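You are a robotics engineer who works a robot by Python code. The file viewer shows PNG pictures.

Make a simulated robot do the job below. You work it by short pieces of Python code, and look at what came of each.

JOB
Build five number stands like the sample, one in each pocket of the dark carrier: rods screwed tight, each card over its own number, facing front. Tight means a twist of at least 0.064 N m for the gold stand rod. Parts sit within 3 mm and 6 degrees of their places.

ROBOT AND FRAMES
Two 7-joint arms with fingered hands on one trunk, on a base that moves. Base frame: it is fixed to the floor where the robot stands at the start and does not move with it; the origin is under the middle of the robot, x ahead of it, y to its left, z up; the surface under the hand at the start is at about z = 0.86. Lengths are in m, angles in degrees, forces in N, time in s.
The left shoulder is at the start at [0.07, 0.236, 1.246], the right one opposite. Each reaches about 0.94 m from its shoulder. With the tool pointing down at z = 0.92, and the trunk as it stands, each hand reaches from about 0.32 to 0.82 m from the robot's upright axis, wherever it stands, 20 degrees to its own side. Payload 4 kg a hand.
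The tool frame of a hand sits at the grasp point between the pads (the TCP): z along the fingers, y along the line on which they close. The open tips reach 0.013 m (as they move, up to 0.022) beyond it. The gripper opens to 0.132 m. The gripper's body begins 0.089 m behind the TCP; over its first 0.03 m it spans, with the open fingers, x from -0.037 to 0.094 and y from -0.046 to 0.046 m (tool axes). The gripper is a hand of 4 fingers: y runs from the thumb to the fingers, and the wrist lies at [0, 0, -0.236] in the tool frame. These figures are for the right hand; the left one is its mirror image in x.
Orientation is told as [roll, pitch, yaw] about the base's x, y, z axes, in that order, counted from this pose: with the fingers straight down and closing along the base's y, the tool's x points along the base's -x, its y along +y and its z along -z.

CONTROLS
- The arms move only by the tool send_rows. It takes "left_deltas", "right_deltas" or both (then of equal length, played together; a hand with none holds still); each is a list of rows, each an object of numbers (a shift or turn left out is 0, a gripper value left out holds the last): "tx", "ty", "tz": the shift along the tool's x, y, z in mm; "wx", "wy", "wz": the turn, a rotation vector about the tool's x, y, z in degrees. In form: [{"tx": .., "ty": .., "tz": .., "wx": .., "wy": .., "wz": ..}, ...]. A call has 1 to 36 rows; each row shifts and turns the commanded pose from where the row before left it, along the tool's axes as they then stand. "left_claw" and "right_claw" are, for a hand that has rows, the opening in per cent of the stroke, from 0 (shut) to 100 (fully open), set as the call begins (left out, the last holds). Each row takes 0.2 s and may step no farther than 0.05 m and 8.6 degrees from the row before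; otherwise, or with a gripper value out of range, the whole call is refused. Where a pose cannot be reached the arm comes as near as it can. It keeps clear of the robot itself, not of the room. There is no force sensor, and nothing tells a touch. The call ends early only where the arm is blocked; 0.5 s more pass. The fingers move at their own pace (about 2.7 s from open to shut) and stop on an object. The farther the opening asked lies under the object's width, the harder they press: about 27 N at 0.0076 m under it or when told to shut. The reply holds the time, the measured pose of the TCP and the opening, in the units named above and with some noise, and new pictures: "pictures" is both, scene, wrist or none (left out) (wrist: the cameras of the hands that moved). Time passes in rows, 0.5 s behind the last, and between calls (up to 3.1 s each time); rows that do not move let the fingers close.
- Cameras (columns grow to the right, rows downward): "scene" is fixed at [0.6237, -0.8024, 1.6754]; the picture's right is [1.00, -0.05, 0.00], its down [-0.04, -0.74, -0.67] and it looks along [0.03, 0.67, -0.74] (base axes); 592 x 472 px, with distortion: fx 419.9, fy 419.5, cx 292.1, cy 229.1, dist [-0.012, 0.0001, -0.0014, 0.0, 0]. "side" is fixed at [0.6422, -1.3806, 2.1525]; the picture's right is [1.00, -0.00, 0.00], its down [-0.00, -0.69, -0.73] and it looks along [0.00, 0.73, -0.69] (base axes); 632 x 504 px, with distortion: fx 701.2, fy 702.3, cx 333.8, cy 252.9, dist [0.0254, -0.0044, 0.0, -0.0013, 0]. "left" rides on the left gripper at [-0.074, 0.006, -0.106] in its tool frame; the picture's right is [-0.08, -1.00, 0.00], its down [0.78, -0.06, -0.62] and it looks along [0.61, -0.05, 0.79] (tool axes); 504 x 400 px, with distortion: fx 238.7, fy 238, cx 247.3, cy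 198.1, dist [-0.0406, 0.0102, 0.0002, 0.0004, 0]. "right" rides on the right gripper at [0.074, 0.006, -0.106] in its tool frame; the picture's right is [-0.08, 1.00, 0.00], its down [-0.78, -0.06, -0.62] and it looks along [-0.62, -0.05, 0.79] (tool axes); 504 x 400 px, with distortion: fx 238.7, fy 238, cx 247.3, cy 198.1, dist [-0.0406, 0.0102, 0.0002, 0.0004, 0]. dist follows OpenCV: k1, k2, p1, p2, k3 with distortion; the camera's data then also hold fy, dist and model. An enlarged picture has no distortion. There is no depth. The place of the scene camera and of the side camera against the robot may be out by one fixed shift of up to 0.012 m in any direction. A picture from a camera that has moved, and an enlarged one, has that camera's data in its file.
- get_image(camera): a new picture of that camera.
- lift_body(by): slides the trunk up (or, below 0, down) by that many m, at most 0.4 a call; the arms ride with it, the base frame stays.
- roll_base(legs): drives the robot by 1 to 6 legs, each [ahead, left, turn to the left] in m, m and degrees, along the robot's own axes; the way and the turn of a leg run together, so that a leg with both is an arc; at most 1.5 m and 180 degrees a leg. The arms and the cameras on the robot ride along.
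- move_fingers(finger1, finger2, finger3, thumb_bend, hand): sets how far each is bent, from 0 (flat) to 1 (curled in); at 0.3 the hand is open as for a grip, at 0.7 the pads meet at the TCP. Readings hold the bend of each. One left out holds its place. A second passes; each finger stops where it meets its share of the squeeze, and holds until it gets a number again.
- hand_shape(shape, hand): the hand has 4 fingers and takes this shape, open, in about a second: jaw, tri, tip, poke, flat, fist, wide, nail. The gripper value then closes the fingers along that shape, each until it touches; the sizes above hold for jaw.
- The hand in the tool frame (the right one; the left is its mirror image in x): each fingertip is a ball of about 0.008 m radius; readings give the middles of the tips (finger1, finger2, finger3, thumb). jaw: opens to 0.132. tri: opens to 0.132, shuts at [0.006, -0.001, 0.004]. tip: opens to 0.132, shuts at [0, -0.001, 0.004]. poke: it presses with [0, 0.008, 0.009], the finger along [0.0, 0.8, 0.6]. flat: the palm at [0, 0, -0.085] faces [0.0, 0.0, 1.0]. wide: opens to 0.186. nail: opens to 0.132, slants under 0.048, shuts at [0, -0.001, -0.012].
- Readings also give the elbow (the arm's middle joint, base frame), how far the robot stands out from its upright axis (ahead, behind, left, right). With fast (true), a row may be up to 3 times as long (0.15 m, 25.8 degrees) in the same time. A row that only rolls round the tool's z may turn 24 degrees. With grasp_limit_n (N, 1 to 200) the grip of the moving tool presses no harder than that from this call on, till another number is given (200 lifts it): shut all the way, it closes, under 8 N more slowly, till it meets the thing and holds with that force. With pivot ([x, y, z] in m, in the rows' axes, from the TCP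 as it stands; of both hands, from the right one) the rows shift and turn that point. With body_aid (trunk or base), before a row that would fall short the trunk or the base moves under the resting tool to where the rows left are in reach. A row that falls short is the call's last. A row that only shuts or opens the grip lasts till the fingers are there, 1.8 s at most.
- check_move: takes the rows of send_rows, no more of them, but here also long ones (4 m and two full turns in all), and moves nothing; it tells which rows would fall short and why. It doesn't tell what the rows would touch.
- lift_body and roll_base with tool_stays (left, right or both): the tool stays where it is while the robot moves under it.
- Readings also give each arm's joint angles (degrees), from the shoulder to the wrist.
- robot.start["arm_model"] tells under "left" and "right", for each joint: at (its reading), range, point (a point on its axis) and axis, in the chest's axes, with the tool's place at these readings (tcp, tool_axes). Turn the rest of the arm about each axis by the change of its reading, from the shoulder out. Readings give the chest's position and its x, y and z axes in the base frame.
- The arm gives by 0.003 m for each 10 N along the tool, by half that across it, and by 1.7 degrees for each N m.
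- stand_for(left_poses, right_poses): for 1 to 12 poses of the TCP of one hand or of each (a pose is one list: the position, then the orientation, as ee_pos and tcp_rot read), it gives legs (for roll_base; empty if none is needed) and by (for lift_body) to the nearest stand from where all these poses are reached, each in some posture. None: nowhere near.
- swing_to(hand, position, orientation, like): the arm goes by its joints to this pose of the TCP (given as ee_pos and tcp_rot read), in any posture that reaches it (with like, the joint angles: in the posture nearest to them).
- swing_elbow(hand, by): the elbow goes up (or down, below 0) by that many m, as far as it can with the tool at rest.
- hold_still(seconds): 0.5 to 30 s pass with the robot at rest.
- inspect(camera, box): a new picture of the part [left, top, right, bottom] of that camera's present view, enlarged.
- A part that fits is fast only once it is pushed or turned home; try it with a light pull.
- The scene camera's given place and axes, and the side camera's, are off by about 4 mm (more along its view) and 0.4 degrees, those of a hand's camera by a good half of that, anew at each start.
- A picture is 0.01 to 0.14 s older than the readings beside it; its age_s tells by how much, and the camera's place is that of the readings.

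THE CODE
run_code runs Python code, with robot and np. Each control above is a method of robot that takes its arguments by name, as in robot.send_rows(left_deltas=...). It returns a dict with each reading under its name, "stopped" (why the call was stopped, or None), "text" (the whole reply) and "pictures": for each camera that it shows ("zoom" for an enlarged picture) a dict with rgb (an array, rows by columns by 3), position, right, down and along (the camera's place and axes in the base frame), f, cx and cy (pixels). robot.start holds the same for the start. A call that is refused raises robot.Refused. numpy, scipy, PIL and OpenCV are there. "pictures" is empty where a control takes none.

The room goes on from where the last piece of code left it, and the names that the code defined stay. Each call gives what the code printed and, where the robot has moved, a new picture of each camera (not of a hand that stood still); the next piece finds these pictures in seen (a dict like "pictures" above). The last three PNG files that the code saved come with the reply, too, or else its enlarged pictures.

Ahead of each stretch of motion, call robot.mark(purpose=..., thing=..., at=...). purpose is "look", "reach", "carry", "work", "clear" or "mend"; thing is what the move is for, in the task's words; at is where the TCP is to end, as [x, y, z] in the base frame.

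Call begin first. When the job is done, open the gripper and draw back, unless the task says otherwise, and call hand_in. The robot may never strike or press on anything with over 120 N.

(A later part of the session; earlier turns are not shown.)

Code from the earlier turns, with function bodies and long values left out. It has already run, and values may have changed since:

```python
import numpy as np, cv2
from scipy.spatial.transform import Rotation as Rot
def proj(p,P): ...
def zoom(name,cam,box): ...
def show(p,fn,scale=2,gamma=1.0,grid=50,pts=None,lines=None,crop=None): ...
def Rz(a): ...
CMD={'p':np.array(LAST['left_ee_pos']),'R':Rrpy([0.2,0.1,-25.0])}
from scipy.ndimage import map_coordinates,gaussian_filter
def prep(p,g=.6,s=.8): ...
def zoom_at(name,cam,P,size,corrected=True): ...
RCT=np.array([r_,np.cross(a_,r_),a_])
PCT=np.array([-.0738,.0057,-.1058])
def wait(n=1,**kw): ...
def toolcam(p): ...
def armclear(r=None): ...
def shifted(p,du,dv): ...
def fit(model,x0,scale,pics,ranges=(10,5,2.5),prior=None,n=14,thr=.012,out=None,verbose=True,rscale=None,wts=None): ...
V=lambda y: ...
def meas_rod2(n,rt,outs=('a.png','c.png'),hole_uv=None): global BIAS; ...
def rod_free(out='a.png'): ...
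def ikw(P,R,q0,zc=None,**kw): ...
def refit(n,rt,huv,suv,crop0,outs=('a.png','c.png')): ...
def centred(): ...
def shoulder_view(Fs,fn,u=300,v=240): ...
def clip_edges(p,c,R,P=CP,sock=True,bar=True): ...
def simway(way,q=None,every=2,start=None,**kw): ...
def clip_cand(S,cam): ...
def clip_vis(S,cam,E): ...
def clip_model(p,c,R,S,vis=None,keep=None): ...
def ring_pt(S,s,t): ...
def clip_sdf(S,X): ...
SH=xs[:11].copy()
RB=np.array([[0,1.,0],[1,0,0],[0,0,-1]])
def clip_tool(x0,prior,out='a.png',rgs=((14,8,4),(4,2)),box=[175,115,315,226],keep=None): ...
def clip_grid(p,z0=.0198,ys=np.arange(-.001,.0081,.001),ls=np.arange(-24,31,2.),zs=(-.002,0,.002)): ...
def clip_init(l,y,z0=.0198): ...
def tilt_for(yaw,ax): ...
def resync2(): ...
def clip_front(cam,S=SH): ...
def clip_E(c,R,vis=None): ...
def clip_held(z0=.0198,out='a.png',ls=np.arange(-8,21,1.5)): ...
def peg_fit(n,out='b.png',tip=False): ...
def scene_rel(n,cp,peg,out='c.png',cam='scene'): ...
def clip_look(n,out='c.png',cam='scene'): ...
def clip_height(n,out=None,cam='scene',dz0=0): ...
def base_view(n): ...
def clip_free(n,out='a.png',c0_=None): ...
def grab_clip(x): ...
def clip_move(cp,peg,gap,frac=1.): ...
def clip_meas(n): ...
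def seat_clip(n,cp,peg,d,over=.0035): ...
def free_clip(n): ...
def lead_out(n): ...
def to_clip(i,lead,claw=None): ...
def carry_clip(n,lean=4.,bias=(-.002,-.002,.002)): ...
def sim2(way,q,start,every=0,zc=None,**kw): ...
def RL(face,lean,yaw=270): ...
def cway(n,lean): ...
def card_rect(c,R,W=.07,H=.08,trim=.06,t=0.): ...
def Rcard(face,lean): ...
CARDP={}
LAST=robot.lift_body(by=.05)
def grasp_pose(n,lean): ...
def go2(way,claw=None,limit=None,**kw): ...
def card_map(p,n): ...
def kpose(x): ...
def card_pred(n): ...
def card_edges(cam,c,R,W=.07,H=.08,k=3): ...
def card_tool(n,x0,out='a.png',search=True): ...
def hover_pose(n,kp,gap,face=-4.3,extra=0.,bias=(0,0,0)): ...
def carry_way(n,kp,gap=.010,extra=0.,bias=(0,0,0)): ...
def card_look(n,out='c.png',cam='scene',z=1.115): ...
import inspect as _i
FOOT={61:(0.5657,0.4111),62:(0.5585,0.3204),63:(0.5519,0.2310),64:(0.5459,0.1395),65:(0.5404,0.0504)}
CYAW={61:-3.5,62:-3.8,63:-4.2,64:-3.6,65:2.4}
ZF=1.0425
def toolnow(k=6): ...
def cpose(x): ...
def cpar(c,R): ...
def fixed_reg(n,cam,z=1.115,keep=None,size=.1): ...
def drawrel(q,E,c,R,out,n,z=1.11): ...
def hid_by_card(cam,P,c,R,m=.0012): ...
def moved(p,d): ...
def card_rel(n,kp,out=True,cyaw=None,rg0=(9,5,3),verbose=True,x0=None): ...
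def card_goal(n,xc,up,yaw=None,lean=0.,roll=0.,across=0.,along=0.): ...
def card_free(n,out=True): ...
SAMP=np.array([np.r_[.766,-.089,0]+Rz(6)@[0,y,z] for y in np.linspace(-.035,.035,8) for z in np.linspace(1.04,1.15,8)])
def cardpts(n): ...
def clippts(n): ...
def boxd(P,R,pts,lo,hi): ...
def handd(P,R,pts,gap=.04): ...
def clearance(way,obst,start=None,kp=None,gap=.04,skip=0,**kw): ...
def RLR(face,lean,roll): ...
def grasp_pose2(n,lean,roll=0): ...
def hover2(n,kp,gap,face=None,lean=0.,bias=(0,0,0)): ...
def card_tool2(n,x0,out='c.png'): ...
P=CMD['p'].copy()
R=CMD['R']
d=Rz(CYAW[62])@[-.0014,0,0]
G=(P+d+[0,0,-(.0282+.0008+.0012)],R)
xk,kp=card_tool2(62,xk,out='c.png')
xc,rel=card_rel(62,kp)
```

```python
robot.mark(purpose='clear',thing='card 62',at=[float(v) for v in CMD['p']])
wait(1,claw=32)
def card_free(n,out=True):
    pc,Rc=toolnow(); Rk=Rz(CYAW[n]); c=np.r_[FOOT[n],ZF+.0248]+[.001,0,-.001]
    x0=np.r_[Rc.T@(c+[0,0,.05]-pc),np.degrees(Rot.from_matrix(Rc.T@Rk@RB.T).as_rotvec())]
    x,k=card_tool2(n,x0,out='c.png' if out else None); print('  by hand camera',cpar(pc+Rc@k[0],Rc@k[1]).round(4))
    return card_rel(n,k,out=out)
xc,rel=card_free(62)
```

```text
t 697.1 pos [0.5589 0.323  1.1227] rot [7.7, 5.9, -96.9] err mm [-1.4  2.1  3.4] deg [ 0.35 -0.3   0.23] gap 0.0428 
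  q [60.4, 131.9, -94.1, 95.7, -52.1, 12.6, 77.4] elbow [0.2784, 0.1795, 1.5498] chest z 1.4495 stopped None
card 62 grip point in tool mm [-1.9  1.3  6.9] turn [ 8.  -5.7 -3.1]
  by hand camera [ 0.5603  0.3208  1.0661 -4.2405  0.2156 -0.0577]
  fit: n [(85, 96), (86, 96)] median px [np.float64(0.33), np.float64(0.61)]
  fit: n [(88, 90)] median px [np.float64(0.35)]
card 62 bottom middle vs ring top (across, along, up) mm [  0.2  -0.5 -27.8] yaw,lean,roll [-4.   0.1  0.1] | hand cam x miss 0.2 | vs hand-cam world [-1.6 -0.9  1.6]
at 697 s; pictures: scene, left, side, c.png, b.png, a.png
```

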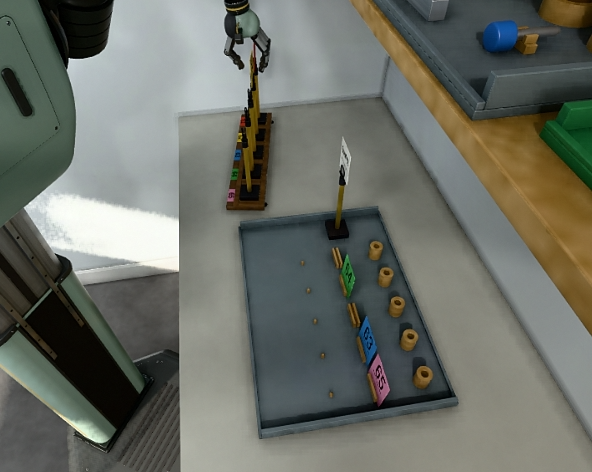

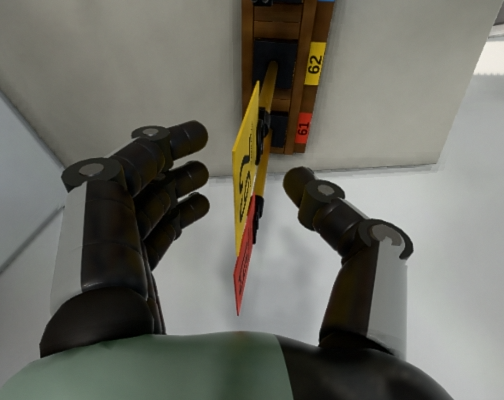

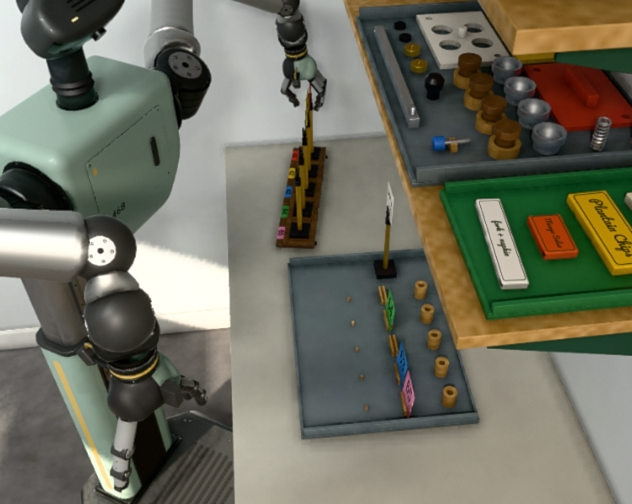

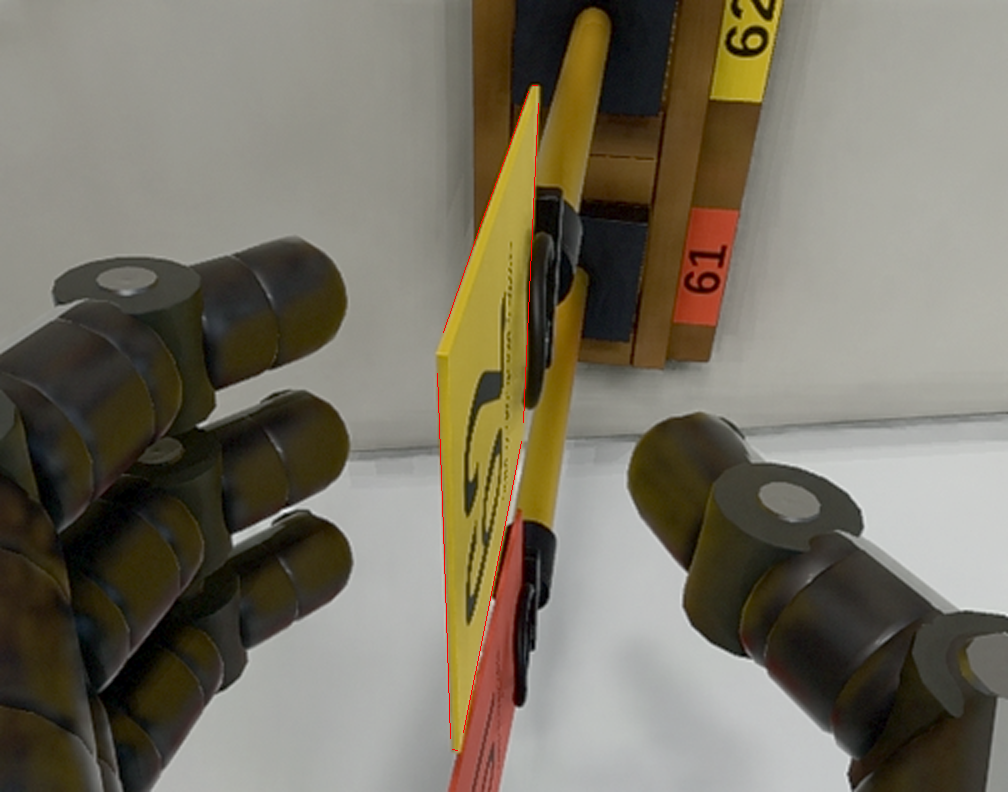

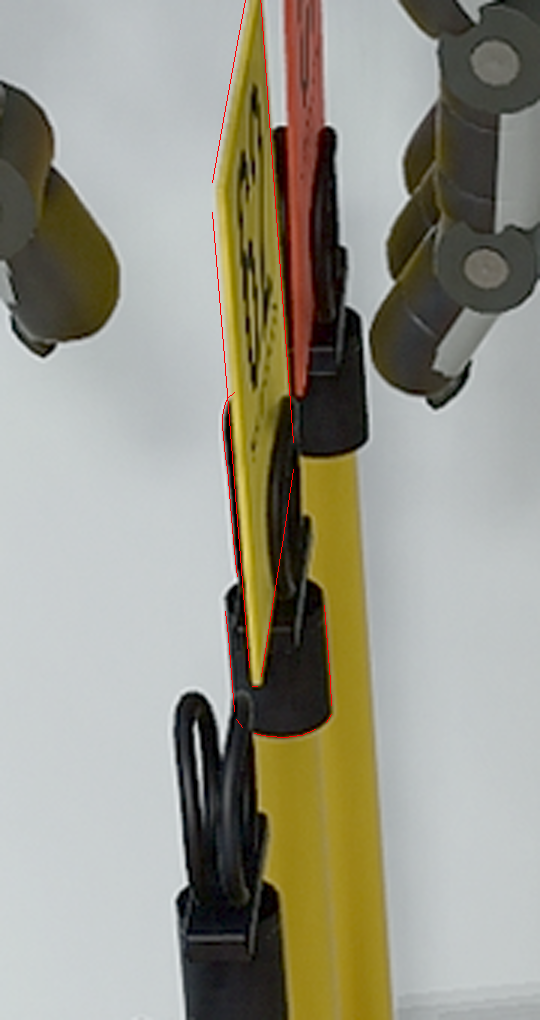

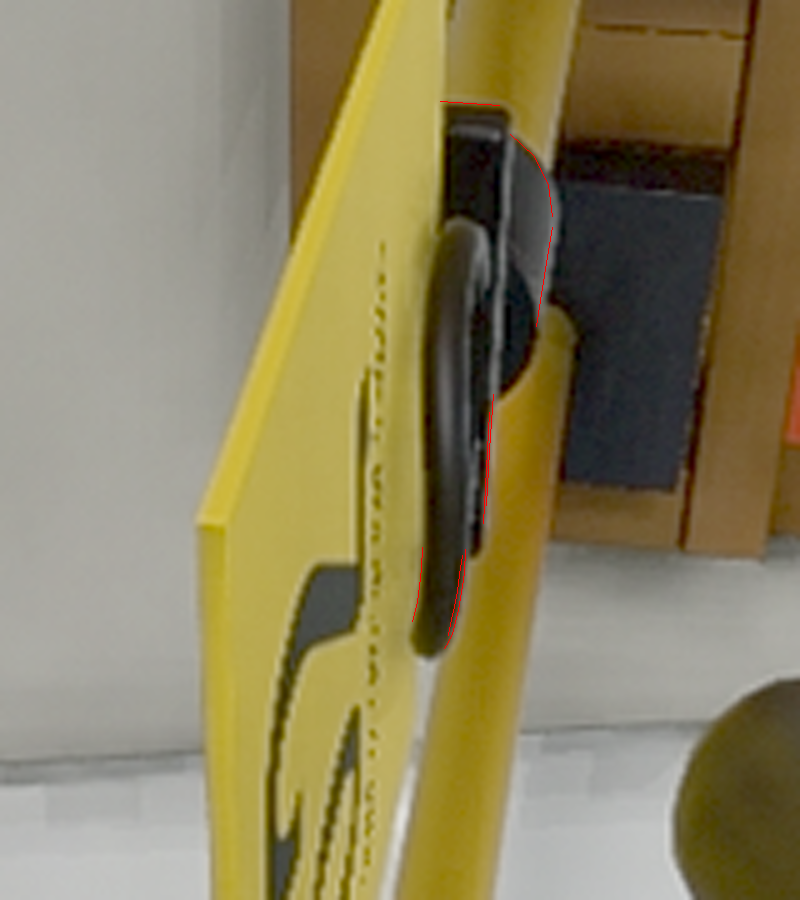

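```python
P=CMD['p'].copy(); R=CMD['R']
def trayk(n):
    x=CARDP[n]; return np.array([x[:3]+Rcard(x[3],x[4])@[0,y,z] for y in np.linspace(-.035,.035,8) for z in np.linspace(0,.08,9)])
for roll in(0,-4):
    g,Rg=grasp_pose2(63,5,roll)
    way=[(P+[-.004,-.075,.025],R),([.546,.09,1.15],RL(-5,5)),([.582,-.03,1.128],RL(-14,2)),([.64,-.15,1.05],V(248)),([.72,-.32,1.015],V(255)),(g+[-.008,.008,.08],RLR(2,5,roll)),(g+[.002,0,.04],Rg),(g,Rg)]
    print(sim2(way,LAST['left_joint angles'],None,every=4))
    clearance(way,{'sample':SAMP,'c63':clippts(63),'c65':clippts(65),'c64':clippts(64),'t64':trayk(64),'t65':trayk(65)})
print(robot.start['arm_model']['left'] if 0 else [j['range'] for j in robot.start['arm_model']['left']['joints']] if isinstance(robot.start['arm_model']['left'],dict) and 'joints' in robot.start['arm_model']['left'] else robot.start['arm_model']['left'])
```

```text
[0.56  0.31  1.123] elbow [0.28 0.18 1.55] 0.139 [ 60. 132. -94.  98. -53.  12.  79.] 0.0
   [0.552 0.179 1.147] elbow [0.25 0.17 1.57] 0.143 [ 61. 137. -85. 123. -60.   5.  98.] 0.0
   [0.565 0.028 1.139] elbow [0.33 0.19 1.54] 0.131 [ 59. 124. -74. 139. -68.   1. 124.] 0.0
   [ 0.617 -0.103  1.081] elbow [0.5  0.15 1.44] 0.123 [ 53.  90. -66. 134. -80. -10. 140.] 0.0
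   [ 0.679 -0.234  1.033] elbow [0.61 0.04 1.39] 0.129 [ 69.  62. -84. 115. -83. -14. 148.] 0.0001
   [ 0.749 -0.368  1.008] elbow [ 0.66 -0.1   1.36] 0.143 [ 72.  37. -86.  88. -82. -16. 158.] 0.0
   [ 0.783 -0.419  0.926] elbow [ 0.65 -0.17  1.32] 0.183 [ 67.  24. -89.  65. -71. -20. 159.] 0.0
   [ 0.783 -0.419  0.921] elbow [ 0.65 -0.18  1.32] 0.185 [ 67.  24. -89.  64. -71. -20. 158.] 0.0
(array([ 66.7579,  24.0648, -89.447 ,  64.2561, -70.5847, -19.581 , 158.2932]), (np.float64(0.116), array([ 0.59, -0.04,  1.12])), np.float64(0.0008), 26)
   sample (63, array([ 0.65, -0.17,  1.05]))
   c63 (18, array([0.56, 0.29, 1.13]))
   c65 (18, array([ 0.58, -0.01,  1.13]))
   c64 (33, array([0.55, 0.18, 1.15]))
   t64 (55, array([ 0.73, -0.34,  1.01]))
   t65 (11, array([ 0.78, -0.42,  0.94]))
   [0.56  0.31  1.123] elbow [0.28 0.18 1.55] 0.139 [ 60. 132. -94.  98. -53.  12.  79.] 0.0
   [0.552 0.179 1.147] elbow [0.25 0.17 1.57] 0.143 [ 61. 137. -85. 123. -60.   5.  98.] 0.0
   [0.565 0.028 1.139] elbow [0.33 0.19 1.54] 0.131 [ 59. 124. -74. 139. -68.   1. 124.] 0.0
   [ 0.617 -0.103  1.081] elbow [0.5  0.15 1.44] 0.123 [ 53.  90. -66. 134. -80. -10. 140.] 0.0
   [ 0.679 -0.233  1.033] elbow [0.61 0.04 1.39] 0.129 [ 69.  62. -84. 115. -83. -14. 148.] 0.0001
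   [ 0.749 -0.368  1.008] elbow [ 0.66 -0.09  1.36] 0.144 [ 71.  39. -85.  90. -80. -16. 157.] 0.0
   [ 0.783 -0.419  0.926] elbow [ 0.65 -0.15  1.32] 0.185 [ 66.  28. -88.  69. -68. -20. 157.] 0.0
   [ 0.782 -0.419  0.921] elbow [ 0.65 -0.15  1.32] 0.187 [ 65.  28. -88.  69. -67. -20. 157.] 0.0
(array([ 65.3149,  27.9068, -87.8391,  68.7488, -67.0846, -19.6777, 157.0155]), (np.float64(0.116), array([ 0.59, -0.04,  1.12])), np.float64(0.0008), 26)
   sample (63, array([ 0.65, -0.17,  1.05]))
   c63 (18, array([0.56, 0.29, 1.13]))
   c65 (18, array([ 0.58, -0.01,  1.13]))
   c64 (33, array([0.55, 0.18, 1.15]))
   t64 (54, array([ 0.73, -0.34,  1.01]))
   t65 (11, array([ 0.78, -0.42,  0.92]))
{'at': [124.59, 22.53, -102.0, 104.87, -83.68, 31.08, -99.32], 'range': [[-66.0, 170.0], [-23.0, 147.0], [-147.0, 147.0], [2.0, 144.0], [-84.0, 84.0], [-115.0, 115.0], [-172.0, 172.0]], 'point': [[0.0662, 0.1635, 0.0003], [0.0662, 0.2367, 0.0002], [0.1452, 0.2767, 0.0551], [0.3431, 0.3417, 0.1844], [0.4305, 0.0738, 0.1748], [0.4708, 0.0803, 0.1078], [0.471, 0.0803, 0.0528]], 'axis': [[0.0, -1.0, 0.001], [-0.5702, 0.0008, 0.8215], [-0.7588, -0.3838, -0.5263], [0.4923, 0.1911, -0.8492], [-0.8428, -0.139, -0.5199], [-0.1619, 0.9868, -0.0014], [-0.0045, 0.0007, 1.0]], 'slides': [False, False, False, False, False, False, False], 'tcp': [0.4719, 0.0802, -0.1286], 'tool_axes': [[-1.0, 0.0001, -0.0045], [0.0001, 1.0, -0.0007], [0.0045, -0.0007, -1.0]]}
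at 697 s; pictures: none, as the robot has not moved
```

```python
g,Rg=grasp_pose2(63,5,0); g=g-[.001,.002,0]
way=[(P+[-.004,-.075,.025],R),([.546,.09,1.15],RL(-5,5)),([.582,-.03,1.128],RL(-14,2)),([.64,-.15,1.045],RLR(-22,1,-2)),([.72,-.32,1.008],RLR(-14,2,-2)),(g+[-.008,.008,.078],RLR(2,5,0)),(g+[.002,0,.04],Rg),(g,Rg)]
print(sim2(way,LAST['left_joint angles'],None))
robot.mark(purpose='reach',thing='card 63',at=[float(v) for v in g])
go2(way,claw=32); armclear()
x0=card_pred(63); print('pred',(x0[:3]*1000).round(1),x0[3:].round(1))
xk,kp=card_tool2(63,x0)
```

```text
(array([ 64.3295,  23.7868, -84.4153,  63.4069, -72.5115, -22.9555, 156.3052]), (np.float64(0.116), array([ 0.59, -0.04,  1.12])), np.float64(0.0001), 26)
t 703.5 pos [ 0.782  -0.4167  0.9211] rot [5.0, 0.0, -83.9] err mm [0.5 4.3 0.1] deg [-0.    0.    0.06] gap 0.0428 
  q [70.3, 25.3, -95.9, 67.9, -68.2, -16.1, 162.2] elbow [0.6543, -0.1725, 1.3358] chest z 1.4485 stopped None
  elbow [ 0.656 -0.174  1.335] j5 [ 0.771 -0.41   1.235] axis to shelf 0.171
pred [-0.5  2.4  4.8] [10.4 -0.   0.1]
card 63 grip point in tool mm [-0.3  4.   5.9] turn [10.3 -0.   0.5]
at 703 s; pictures: scene, left, side, c.png
```

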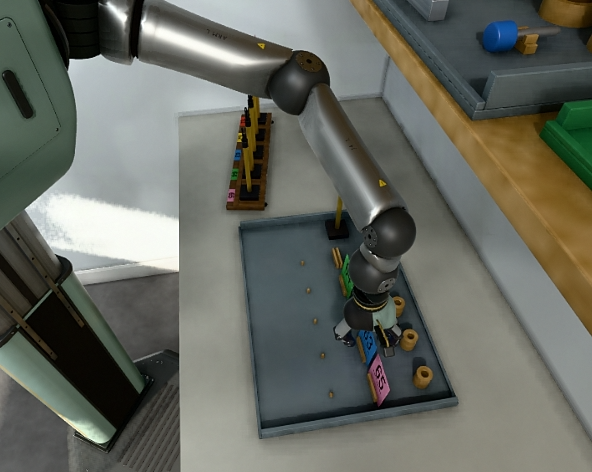

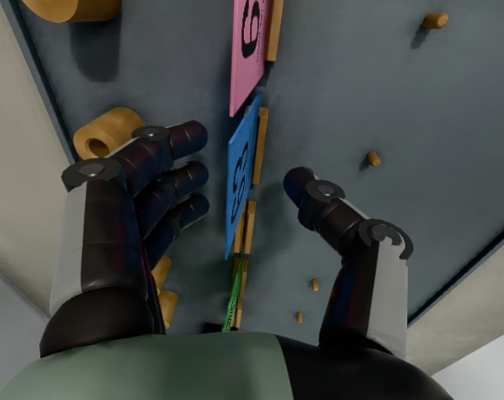

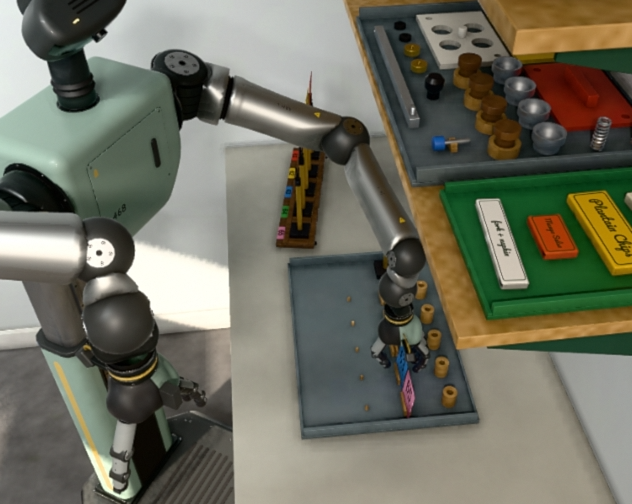

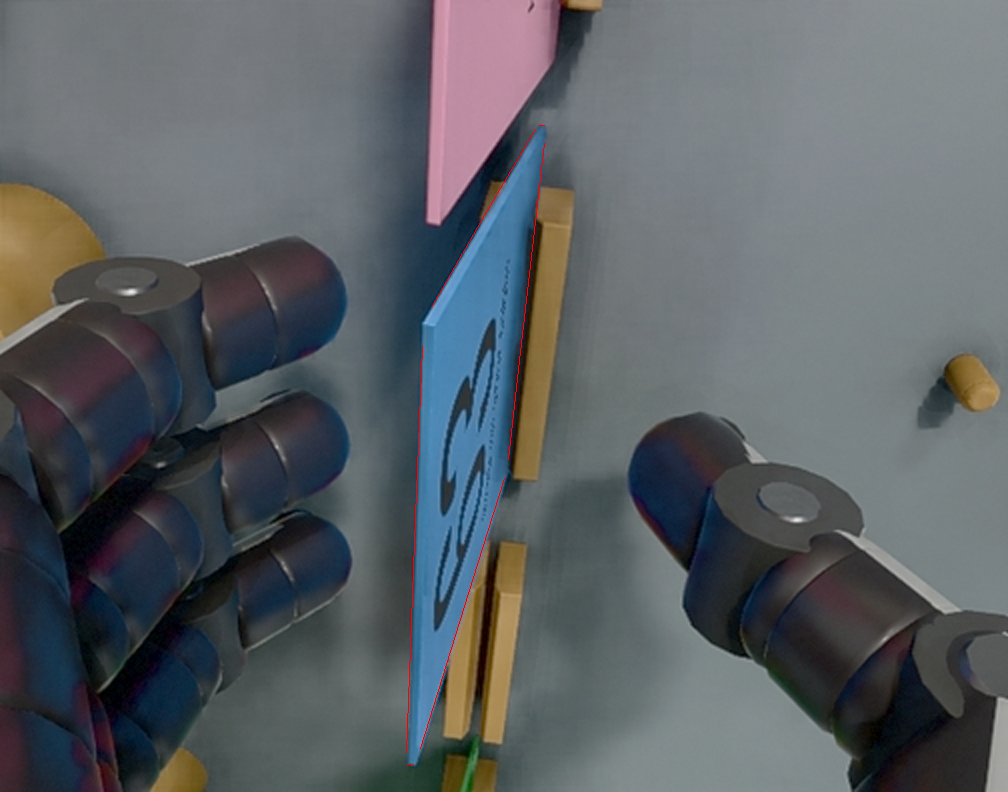

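```python
wait(1,claw=0,limit=10)
xk,kp=card_tool2(63,[xk[0],0,xk[2]+.0003,7,xk[4],0])
P=CMD['p'].copy(); R=CMD['R']; up=R@kp[1][:,2]
E,Rb=hover2(63,kp,.008,face=-5.5,lean=-.3,bias=(-.001,.001,.002)); print(E)
way=[(P+up*.045,R),(P+[-.065,.05,.065],RLR(-8,3,-1)),([.635,-.15,1.04],RLR(-22,1,-2)),([.590,-.03,1.14],RLR(-12,2,0)),([.544,.05,1.168],RLR(-5,5,0)),(E+[-.003,-.03,.004],Rb),(E,Rb)]
print(sim2(way,LAST['left_joint angles'],None,every=4))
OB={'sample':SAMP,'c65':clippts(65),'c64':clippts(64),'c63':clippts(63),'k62':cardpts(62),'t64':trayk(64),'t65':trayk(65)}
clearance(way,OB,kp=kp,gap=.002)
```

```text
t 706.0 pos [ 0.7821 -0.4169  0.9213] rot [5.0, 0.0, -83.9] err mm [0.6 4.1 0.3] deg [-0.    0.    0.06] gap 0.0001 
  q [70.3, 25.3, -95.9, 67.9, -68.2, -16.1, 162.3] elbow [0.6538, -0.1707, 1.336] chest z 1.4485 stopped None
card 63 grip point in tool mm [-0.2 -1.4  6. ] turn [ 4.7 -0.1  1. ]
[0.5535 0.2302 1.1576]
   [ 0.781 -0.421  0.933] elbow [ 0.66 -0.18  1.34] 0.166 [ 71.  24. -96.  67. -69. -15. 162.] 0.0
   [ 0.706 -0.342  0.993] elbow [ 0.65 -0.06  1.37] 0.133 [ 74.  44. -94. 101. -75. -16. 160.] 0.0
   [ 0.652 -0.197  1.028] elbow [0.59 0.08 1.41] 0.12 [ 74.  71. -94. 123. -75. -15. 146.] 0.0
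   [ 0.605 -0.07   1.106] elbow [0.45 0.17 1.46] 0.111 [ 80.  99. -89. 137. -82.  -6. 138.] 0.0
   [0.547 0.061 1.166] elbow [0.27 0.19 1.5 ] 0.146 [ 78. 130. -79. 139. -81.   4. 120.] 0.0
   [0.551 0.209 1.16 ] elbow [0.24 0.19 1.5 ] 0.125 [ 77. 135. -84. 113. -78.   7.  90.] 0.0
   [0.553 0.23  1.158] elbow [0.25 0.19 1.5 ] 0.12 [ 76. 134. -85. 108. -77.   8.  86.] 0.0001
(array([ 76.3864, 134.085 , -85.3295, 108.1834, -77.1815,   7.5666,  86.1738]), (np.float64(0.107), array([ 0.59, -0.04,  1.13])), np.float64(0.0001), 23)
   sample (67, array([ 0.64, -0.16,  1.04]), 'card', 111, array([ 0.65, -0.2 ,  1.03]))
   c65 (40, array([ 0.58, -0.01,  1.15]), 'card', 14, array([0.55, 0.1 , 1.17]))
   c64 (51, array([0.55, 0.18, 1.16]), 'card', 11, array([0.55, 0.18, 1.16]))
   c63 (46, array([0.55, 0.23, 1.16]), 'card', 6, array([0.55, 0.23, 1.16]))
   k62 (21, array([0.55, 0.23, 1.16]), 'card', 21, array([0.55, 0.23, 1.16]))
   t64 (53, array([ 0.71, -0.34,  0.99]), 'card', 65, array([ 0.73, -0.37,  0.98]))
   t65 (9, array([ 0.78, -0.42,  0.93]), 'card', 8, array([ 0.78, -0.42,  0.93]))
at 706 s; pictures: scene, left, side, c.png
```

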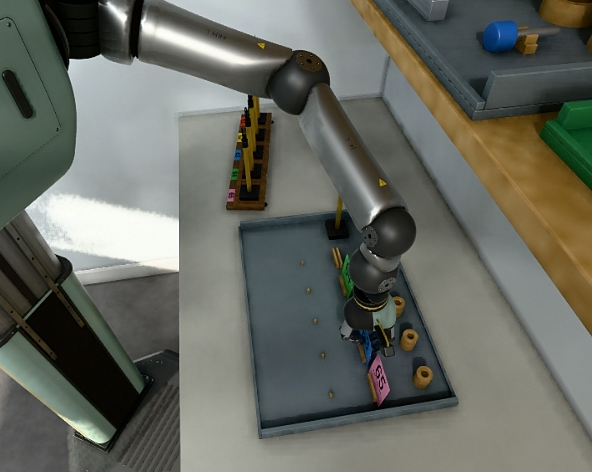

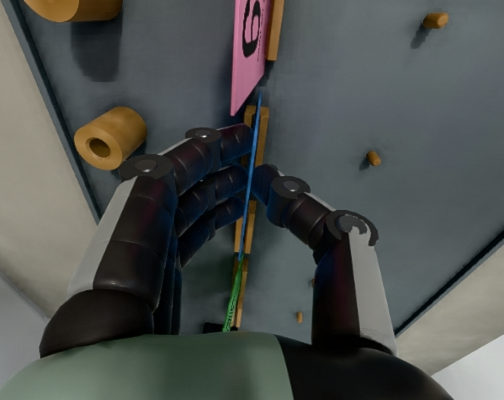

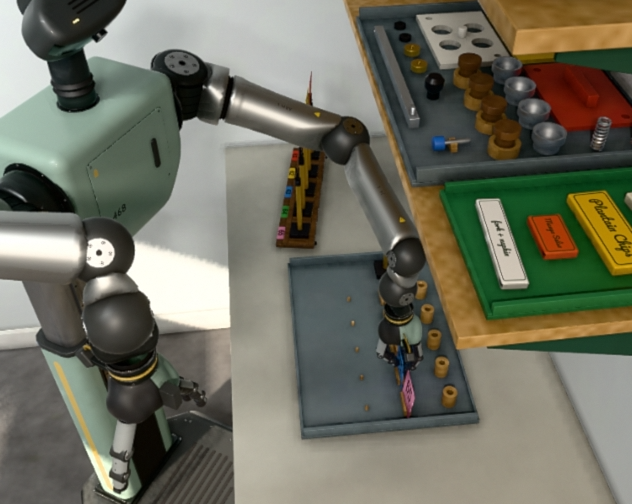

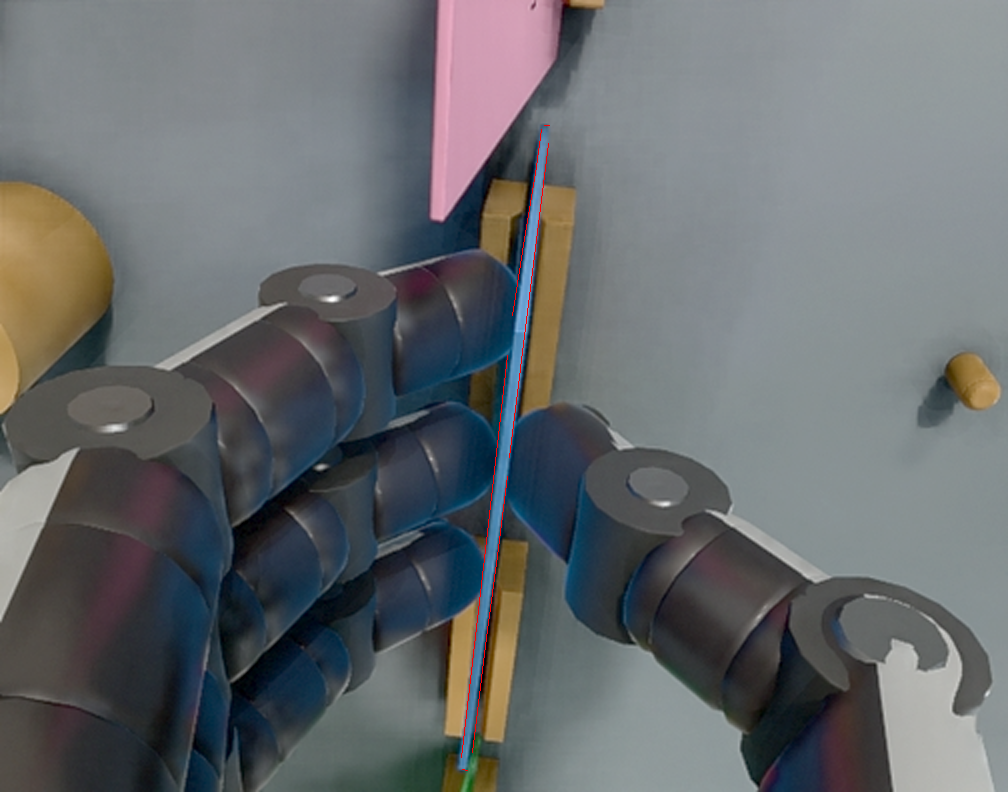

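```python
ke=kpose([xk[0],-.0012,xk[2],6.8,xk[4],-1.2])
E,Rb=hover2(63,ke,.007,face=-4.3,lean=-.3,bias=(-.001,.001,.002))
way=way[:-2]+[(E+[-.003,-.03,.004],Rb),(E,Rb)]
robot.mark(purpose='carry',thing='card 63',at=[float(v) for v in E-[0,0,.035]])
go2(way,vend=.004); armclear()
xk,kp=card_tool2(63,xk,out='c.png')
xc,rel=card_rel(63,kp)
```

```text
t 711.8 pos [0.5517 0.2316 1.1598] rot [7.1, 0.4, -95.3] err mm [-1.4  1.4  3.2] deg [ 0.27 -0.03  0.19] gap 0.0 
  q [62.3, 137.5, -85.4, 110.9, -61.5, 13.6, 88.2] elbow [0.2494, 0.1685, 1.5603] chest z 1.4484 stopped None
  elbow [0.246 0.173 1.559] j5 [0.509 0.218 1.469] axis to shelf 0.137
card 63 grip point in tool mm [-0.4  0.4  5.7] turn [ 5.4 -0.1  5.4]
  fit: n [(88, 96), (85, 96)] median px [np.float64(0.47), np.float64(0.42)]
  fit: n [(93, 111)] median px [np.float64(0.47)]
card 63 bottom middle vs ring top (across, along, up) mm [-1.4 -2.8 11.1] yaw,lean,roll [-9.7 -0.3  0.4] | hand cam x miss 1.3 | vs hand-cam world [-4.1 -3.4  2.5]
at 712 s; pictures: scene, left, side, c.png, b.png, a.png
```

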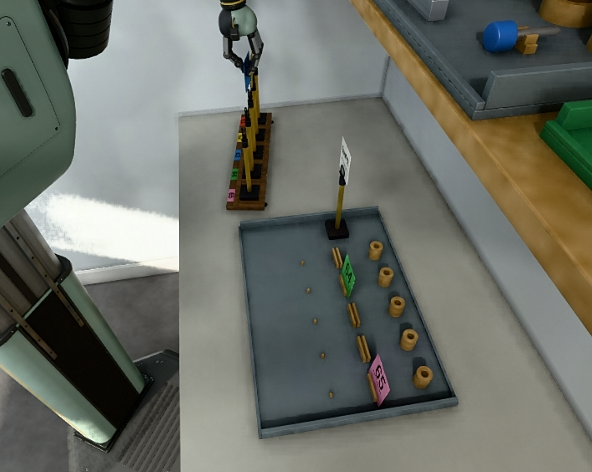

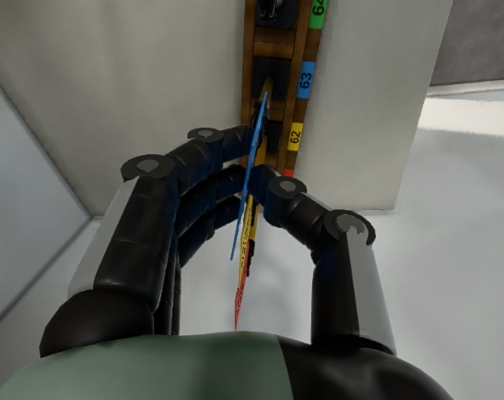

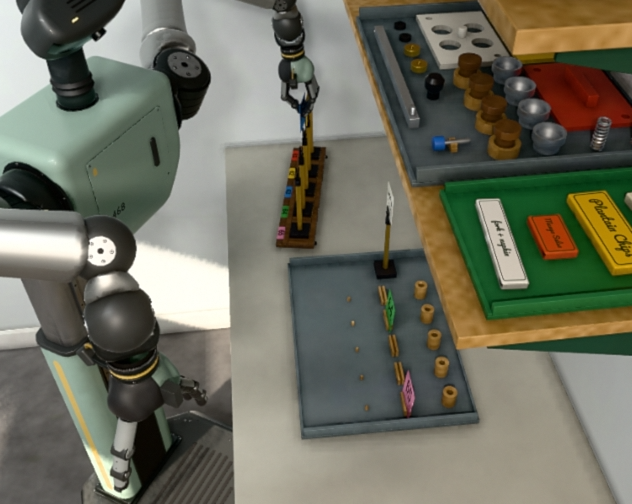

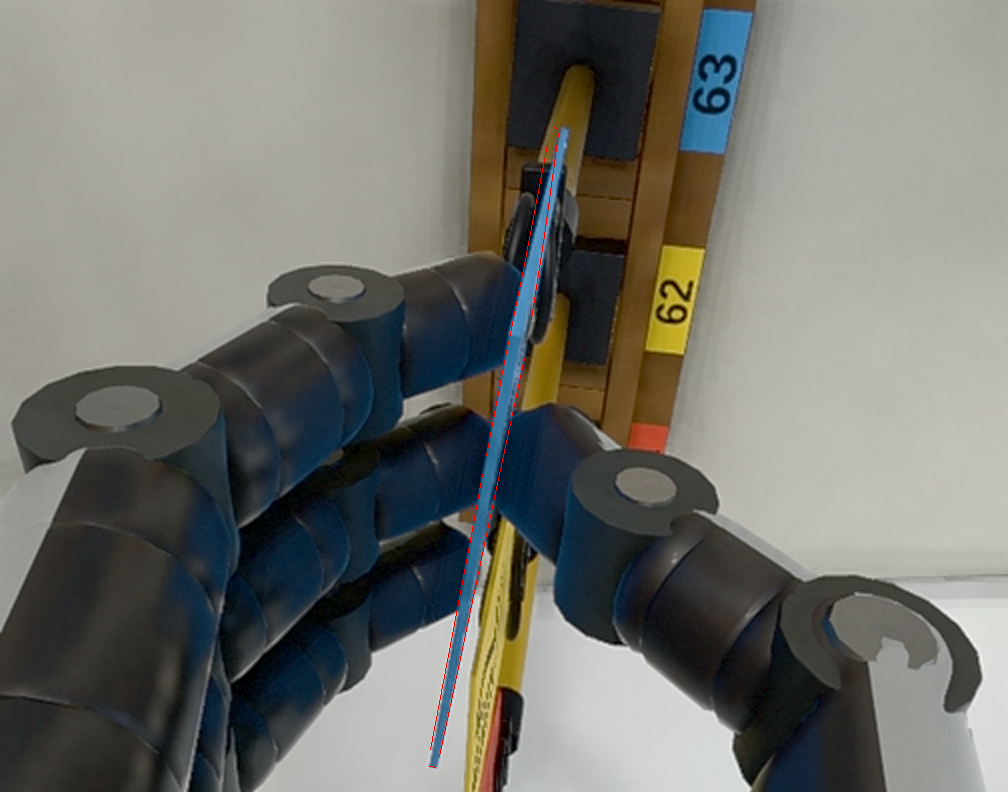

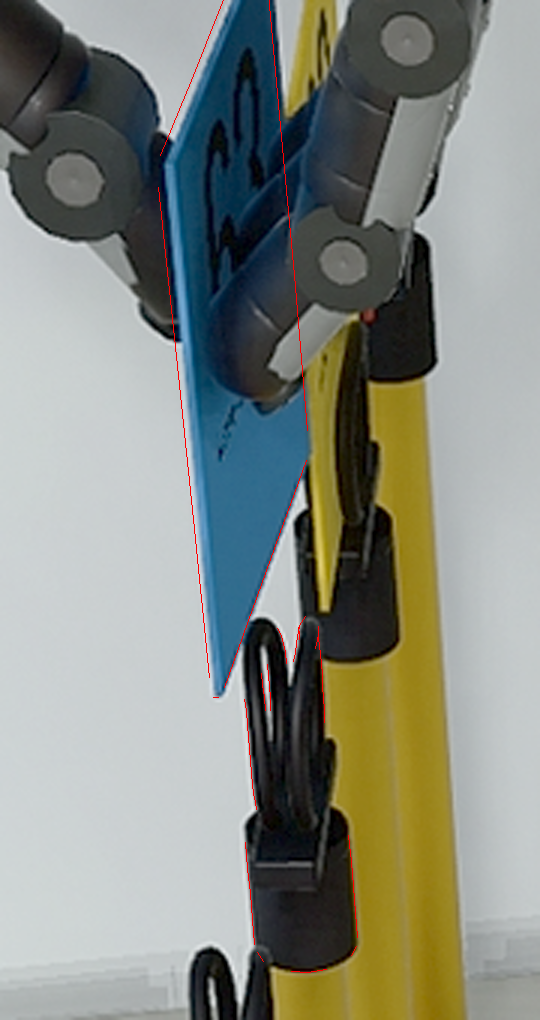

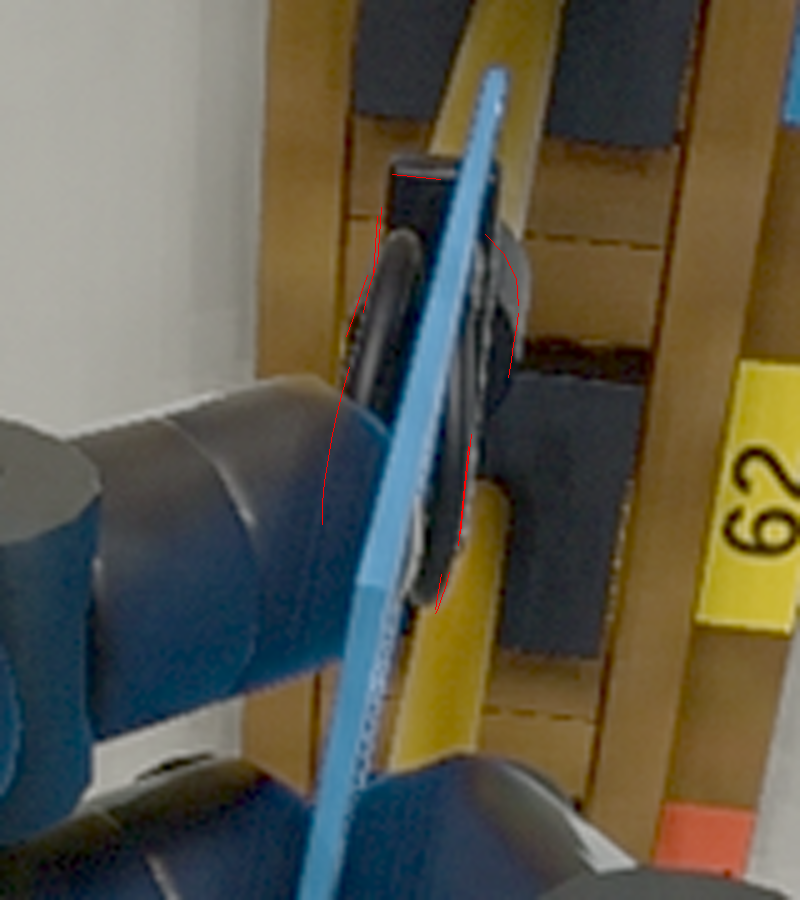

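```python
def card_rel(n,kp,out=True,cyaw=None,rg0=(9,5,3),verbose=False,x0=None,closed=True):
    """card pose against its clip from the two fixed cameras and the hand camera"""
    S0=np.r_[FOOT[n],ZF]; Rk=Rz(CYAW[n] if cyaw is None else cyaw); pc,Rc=toolnow()
    ph=zoom('lk','left',[120,30,380,236]); ph=dict(ph); ph['position']=pc+Rc@PCT; ph['right'],ph['down'],ph['along']=(Rc@RCT.T).T
    xh=cpar(pc+Rc@kp[0],Rc@kp[1]); c,R=cpose(xh); Q=[]; EE=[]
    for cam in('scene','side'):
        q=zoom_at('sc_g' if cam=='scene' else 'side_g',cam,np.r_[FOOT[n],c[2]+.012],.1)
        vis=clip_model(q,S0,Rk,SH,keep=lambda e:e[3] in('ring','sock','foot') and not hid_by_card(q['position'],S0+Rk@(e[0]+e[1])/2,c,R,.0005))
        def m(x,k):
            qq=shifted(q,x[0],x[1]); return qq,clip_model(qq,S0,Rk,SH,vis)
        s=fit(m,[0,0],[1,1],[q],ranges=(10,5,2.5,2),n=3,verbose=False); Q.append(shifted(q,*s)); EE.append(m(s,0)[1])
    M=[card_map(q,n) for q in Q]
    def m2(x,k): return M[k],card_edges(M[k]['position'],*cpose(x))
    x=xh.copy() if x0 is None else np.array(x0)
    x=fit(m2,x,[.001]*3+[1]*3,M,ranges=rg0+(2,),n=6,thr=.03,prior=(.004,.0004,.004,2,2,.4),verbose=verbose,wts=(1,.6))
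    d=x[:3]-xh[:3]; c,R=cpose(x); ph=moved(ph,d)      # the hand camera rides with the card
    def keep(e):
        Pm=S0+Rk@(e[0]+e[1])/2
        if hid_by_card(ph['position'],Pm,c,R): return False
        v=proj(ph,Pm)[0,1]; side=(R.T@(Pm-c))[0]
        return not closed or v<(178 if side>0 else 252)
    vis=clip_model(ph,S0,Rk,SH,keep=keep); el=c-(Q[0]['position']*.7+Q[1]['position']*.3); el=el/el[1]   # the way that the fixed cameras cannot see
    def m3(y,k):
        p=moved(ph,el*y[1]+[y[0],0,0]); return p,clip_model(p,S0,Rk,SH,vis)
    g=prep(ph).mean(2); best=[]
    for dx in np.arange(-.0015,.0016,.0003):
        for dy in np.arange(-.005,.0051,.0003):
            p,E=m3([dx,dy],0); Pm=np.array([(e[0]+e[1])/2 for e in E]); T=np.array([e[1]-e[0] for e in E]); I=np.array([e[2] for e in E]); L=np.linalg.norm(T,axis=1)
            uv=proj(p,Pm); t=proj(p,Pm+T*.01)-uv; t/=np.linalg.norm(t,axis=1)[:,None]; nr=np.stack([t[:,1],-t[:,0]],1); nr*=np.sign(((proj(p,Pm+I*.001)-uv)*nr).sum(1))[:,None]
            a,b=uv+nr*1.5,uv-nr*1.5; best.append((((map_coordinates(g,[b[:,1],b[:,0]],order=1,mode='nearest')-map_coordinates(g,[a[:,1],a[:,0]],order=1,mode='nearest')).clip(-.15,.15)*L).sum(),dx,dy))
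    y=fit(m3,max(best)[1:],[.001,.001],[ph],ranges=(2.5,2),n=3,prior=(.0007,.003),verbose=verbose)
    xs=x.copy(); x[:3]+=el*y[1]; rel=Rk.T@(x[:3]-S0-[0,0,.053])
    print('card',n,'bottom middle vs ring top (across, along, up) mm',(rel*1000).round(1),'yaw,lean,roll',x[3:].round(1),'by hand',xh[3:].round(1),'| hand cam x miss',round(y[0]*1000,1),'| vs hand-cam world',((x[:3]-xh[:3])*1000).round(1))
    if out:
        drawrel(Q[0],EE[0],*cpose(x),'b.png',n,z=c[2]); p3,E3=m3(y,0); u,w=proj(p3,S0+[0,0,.04])[0].astype(int)
        show(p3,'a.png',scale=5,gamma=.5,grid=0,crop=(max(u-80,0),max(w-90,0),u+80,w+90),lines=[np.array(e[:2]) for e in E3])
    return x,rel
xc,rel=card_rel(63,kp)
```

```text
card 63 bottom middle vs ring top (across, along, up) mm [-1.1 -2.8 11.4] yaw,lean,roll [-9.8  0.1  0.6] by hand [-10.6  -1.7   0.7] | hand cam x miss 1.1 | vs hand-cam world [-3.9 -3.4  2.8]
at 712 s; pictures: b.png, a.png
```

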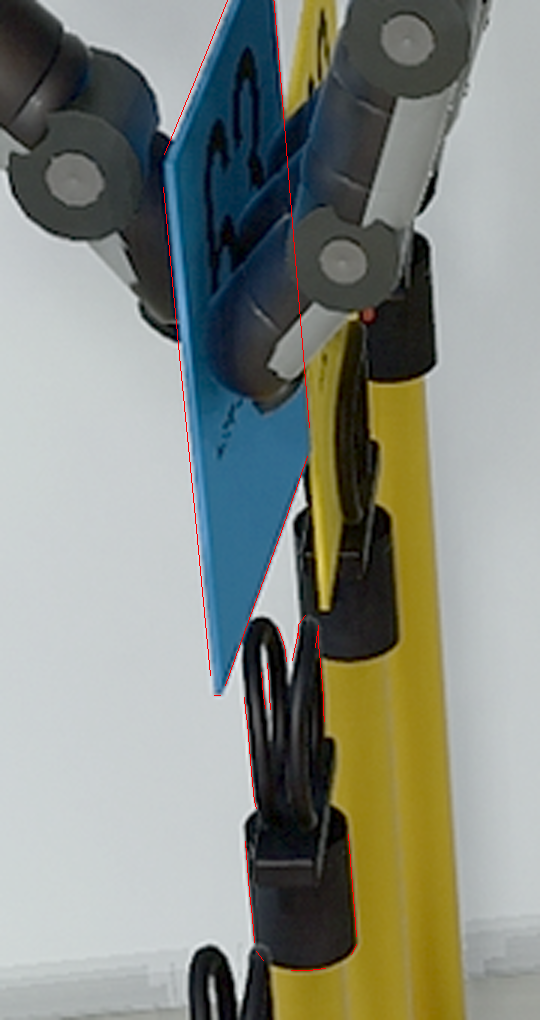

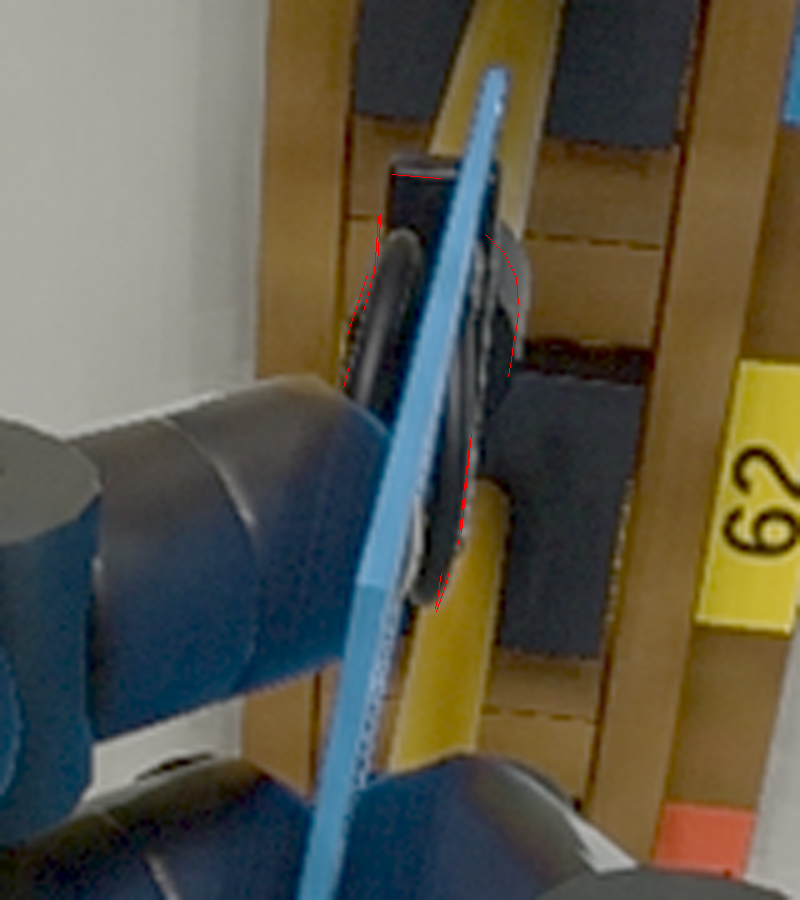

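```python
src=_i.getsource(card_rel).replace("for dy in np.arange(-.005,.0051,.0003):","for dy in np.arange(-.002,.0013,.0003):").replace("prior=(.0007,.003)","prior=(.0007,.0012)").replace("ranges=(2.5,2),n=3","ranges=(2,1.5),n=3")
exec(src)
xc,rel=card_rel(63,kp,out=False)
xc[3]=-10.1
kq=kpose([xk[0],xk[1]-.0003,xk[2],7.0,xk[4],xk[5]])
G=card_goal(63,xc,kq and .0025,yaw=-4.5,lean=-.2,across=-.0003); print(G[0]-CMD['p'])
go2([G],vend=.003,acc=.006)
xk,kp=card_tool2(63,xk,out='c.png')
xc,rel=card_rel(63,kp)
```

```text
card 63 bottom middle vs ring top (across, along, up) mm [-1.2 -2.4 11.1] yaw,lean,roll [-9.7  0.1  0.5] by hand [-10.6  -1.7   0.7] | hand cam x miss 1.2 | vs hand-cam world [-3.9 -3.1  2.5]
[ 0.0009  0.0027 -0.0086]
t 713.1 pos [0.5518 0.2349 1.1488] rot [7.1, -0.3, -89.7] err mm [-2.2  2.   0.8] deg [0.06 0.22 0.19] gap 0.0 
  q [63.4, 136.8, -87.1, 110.1, -61.1, 12.5, 93.0] elbow [0.2532, 0.1716, 1.5536] chest z 1.4484 stopped None
card 63 grip point in tool mm [-0.4 -0.   6. ] turn [7.  0.  4.6]
card 63 bottom middle vs ring top (across, along, up) mm [-0.6  0.3  1.6] yaw,lean,roll [-4.3 -0.2 -0.1] by hand [-4.4 -0.3 -0.1] | hand cam x miss -0.7 | vs hand-cam world [-3.2 -1.9  3.4]
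at 713 s; pictures: scene, left, side, c.png, b.png, a.png
```

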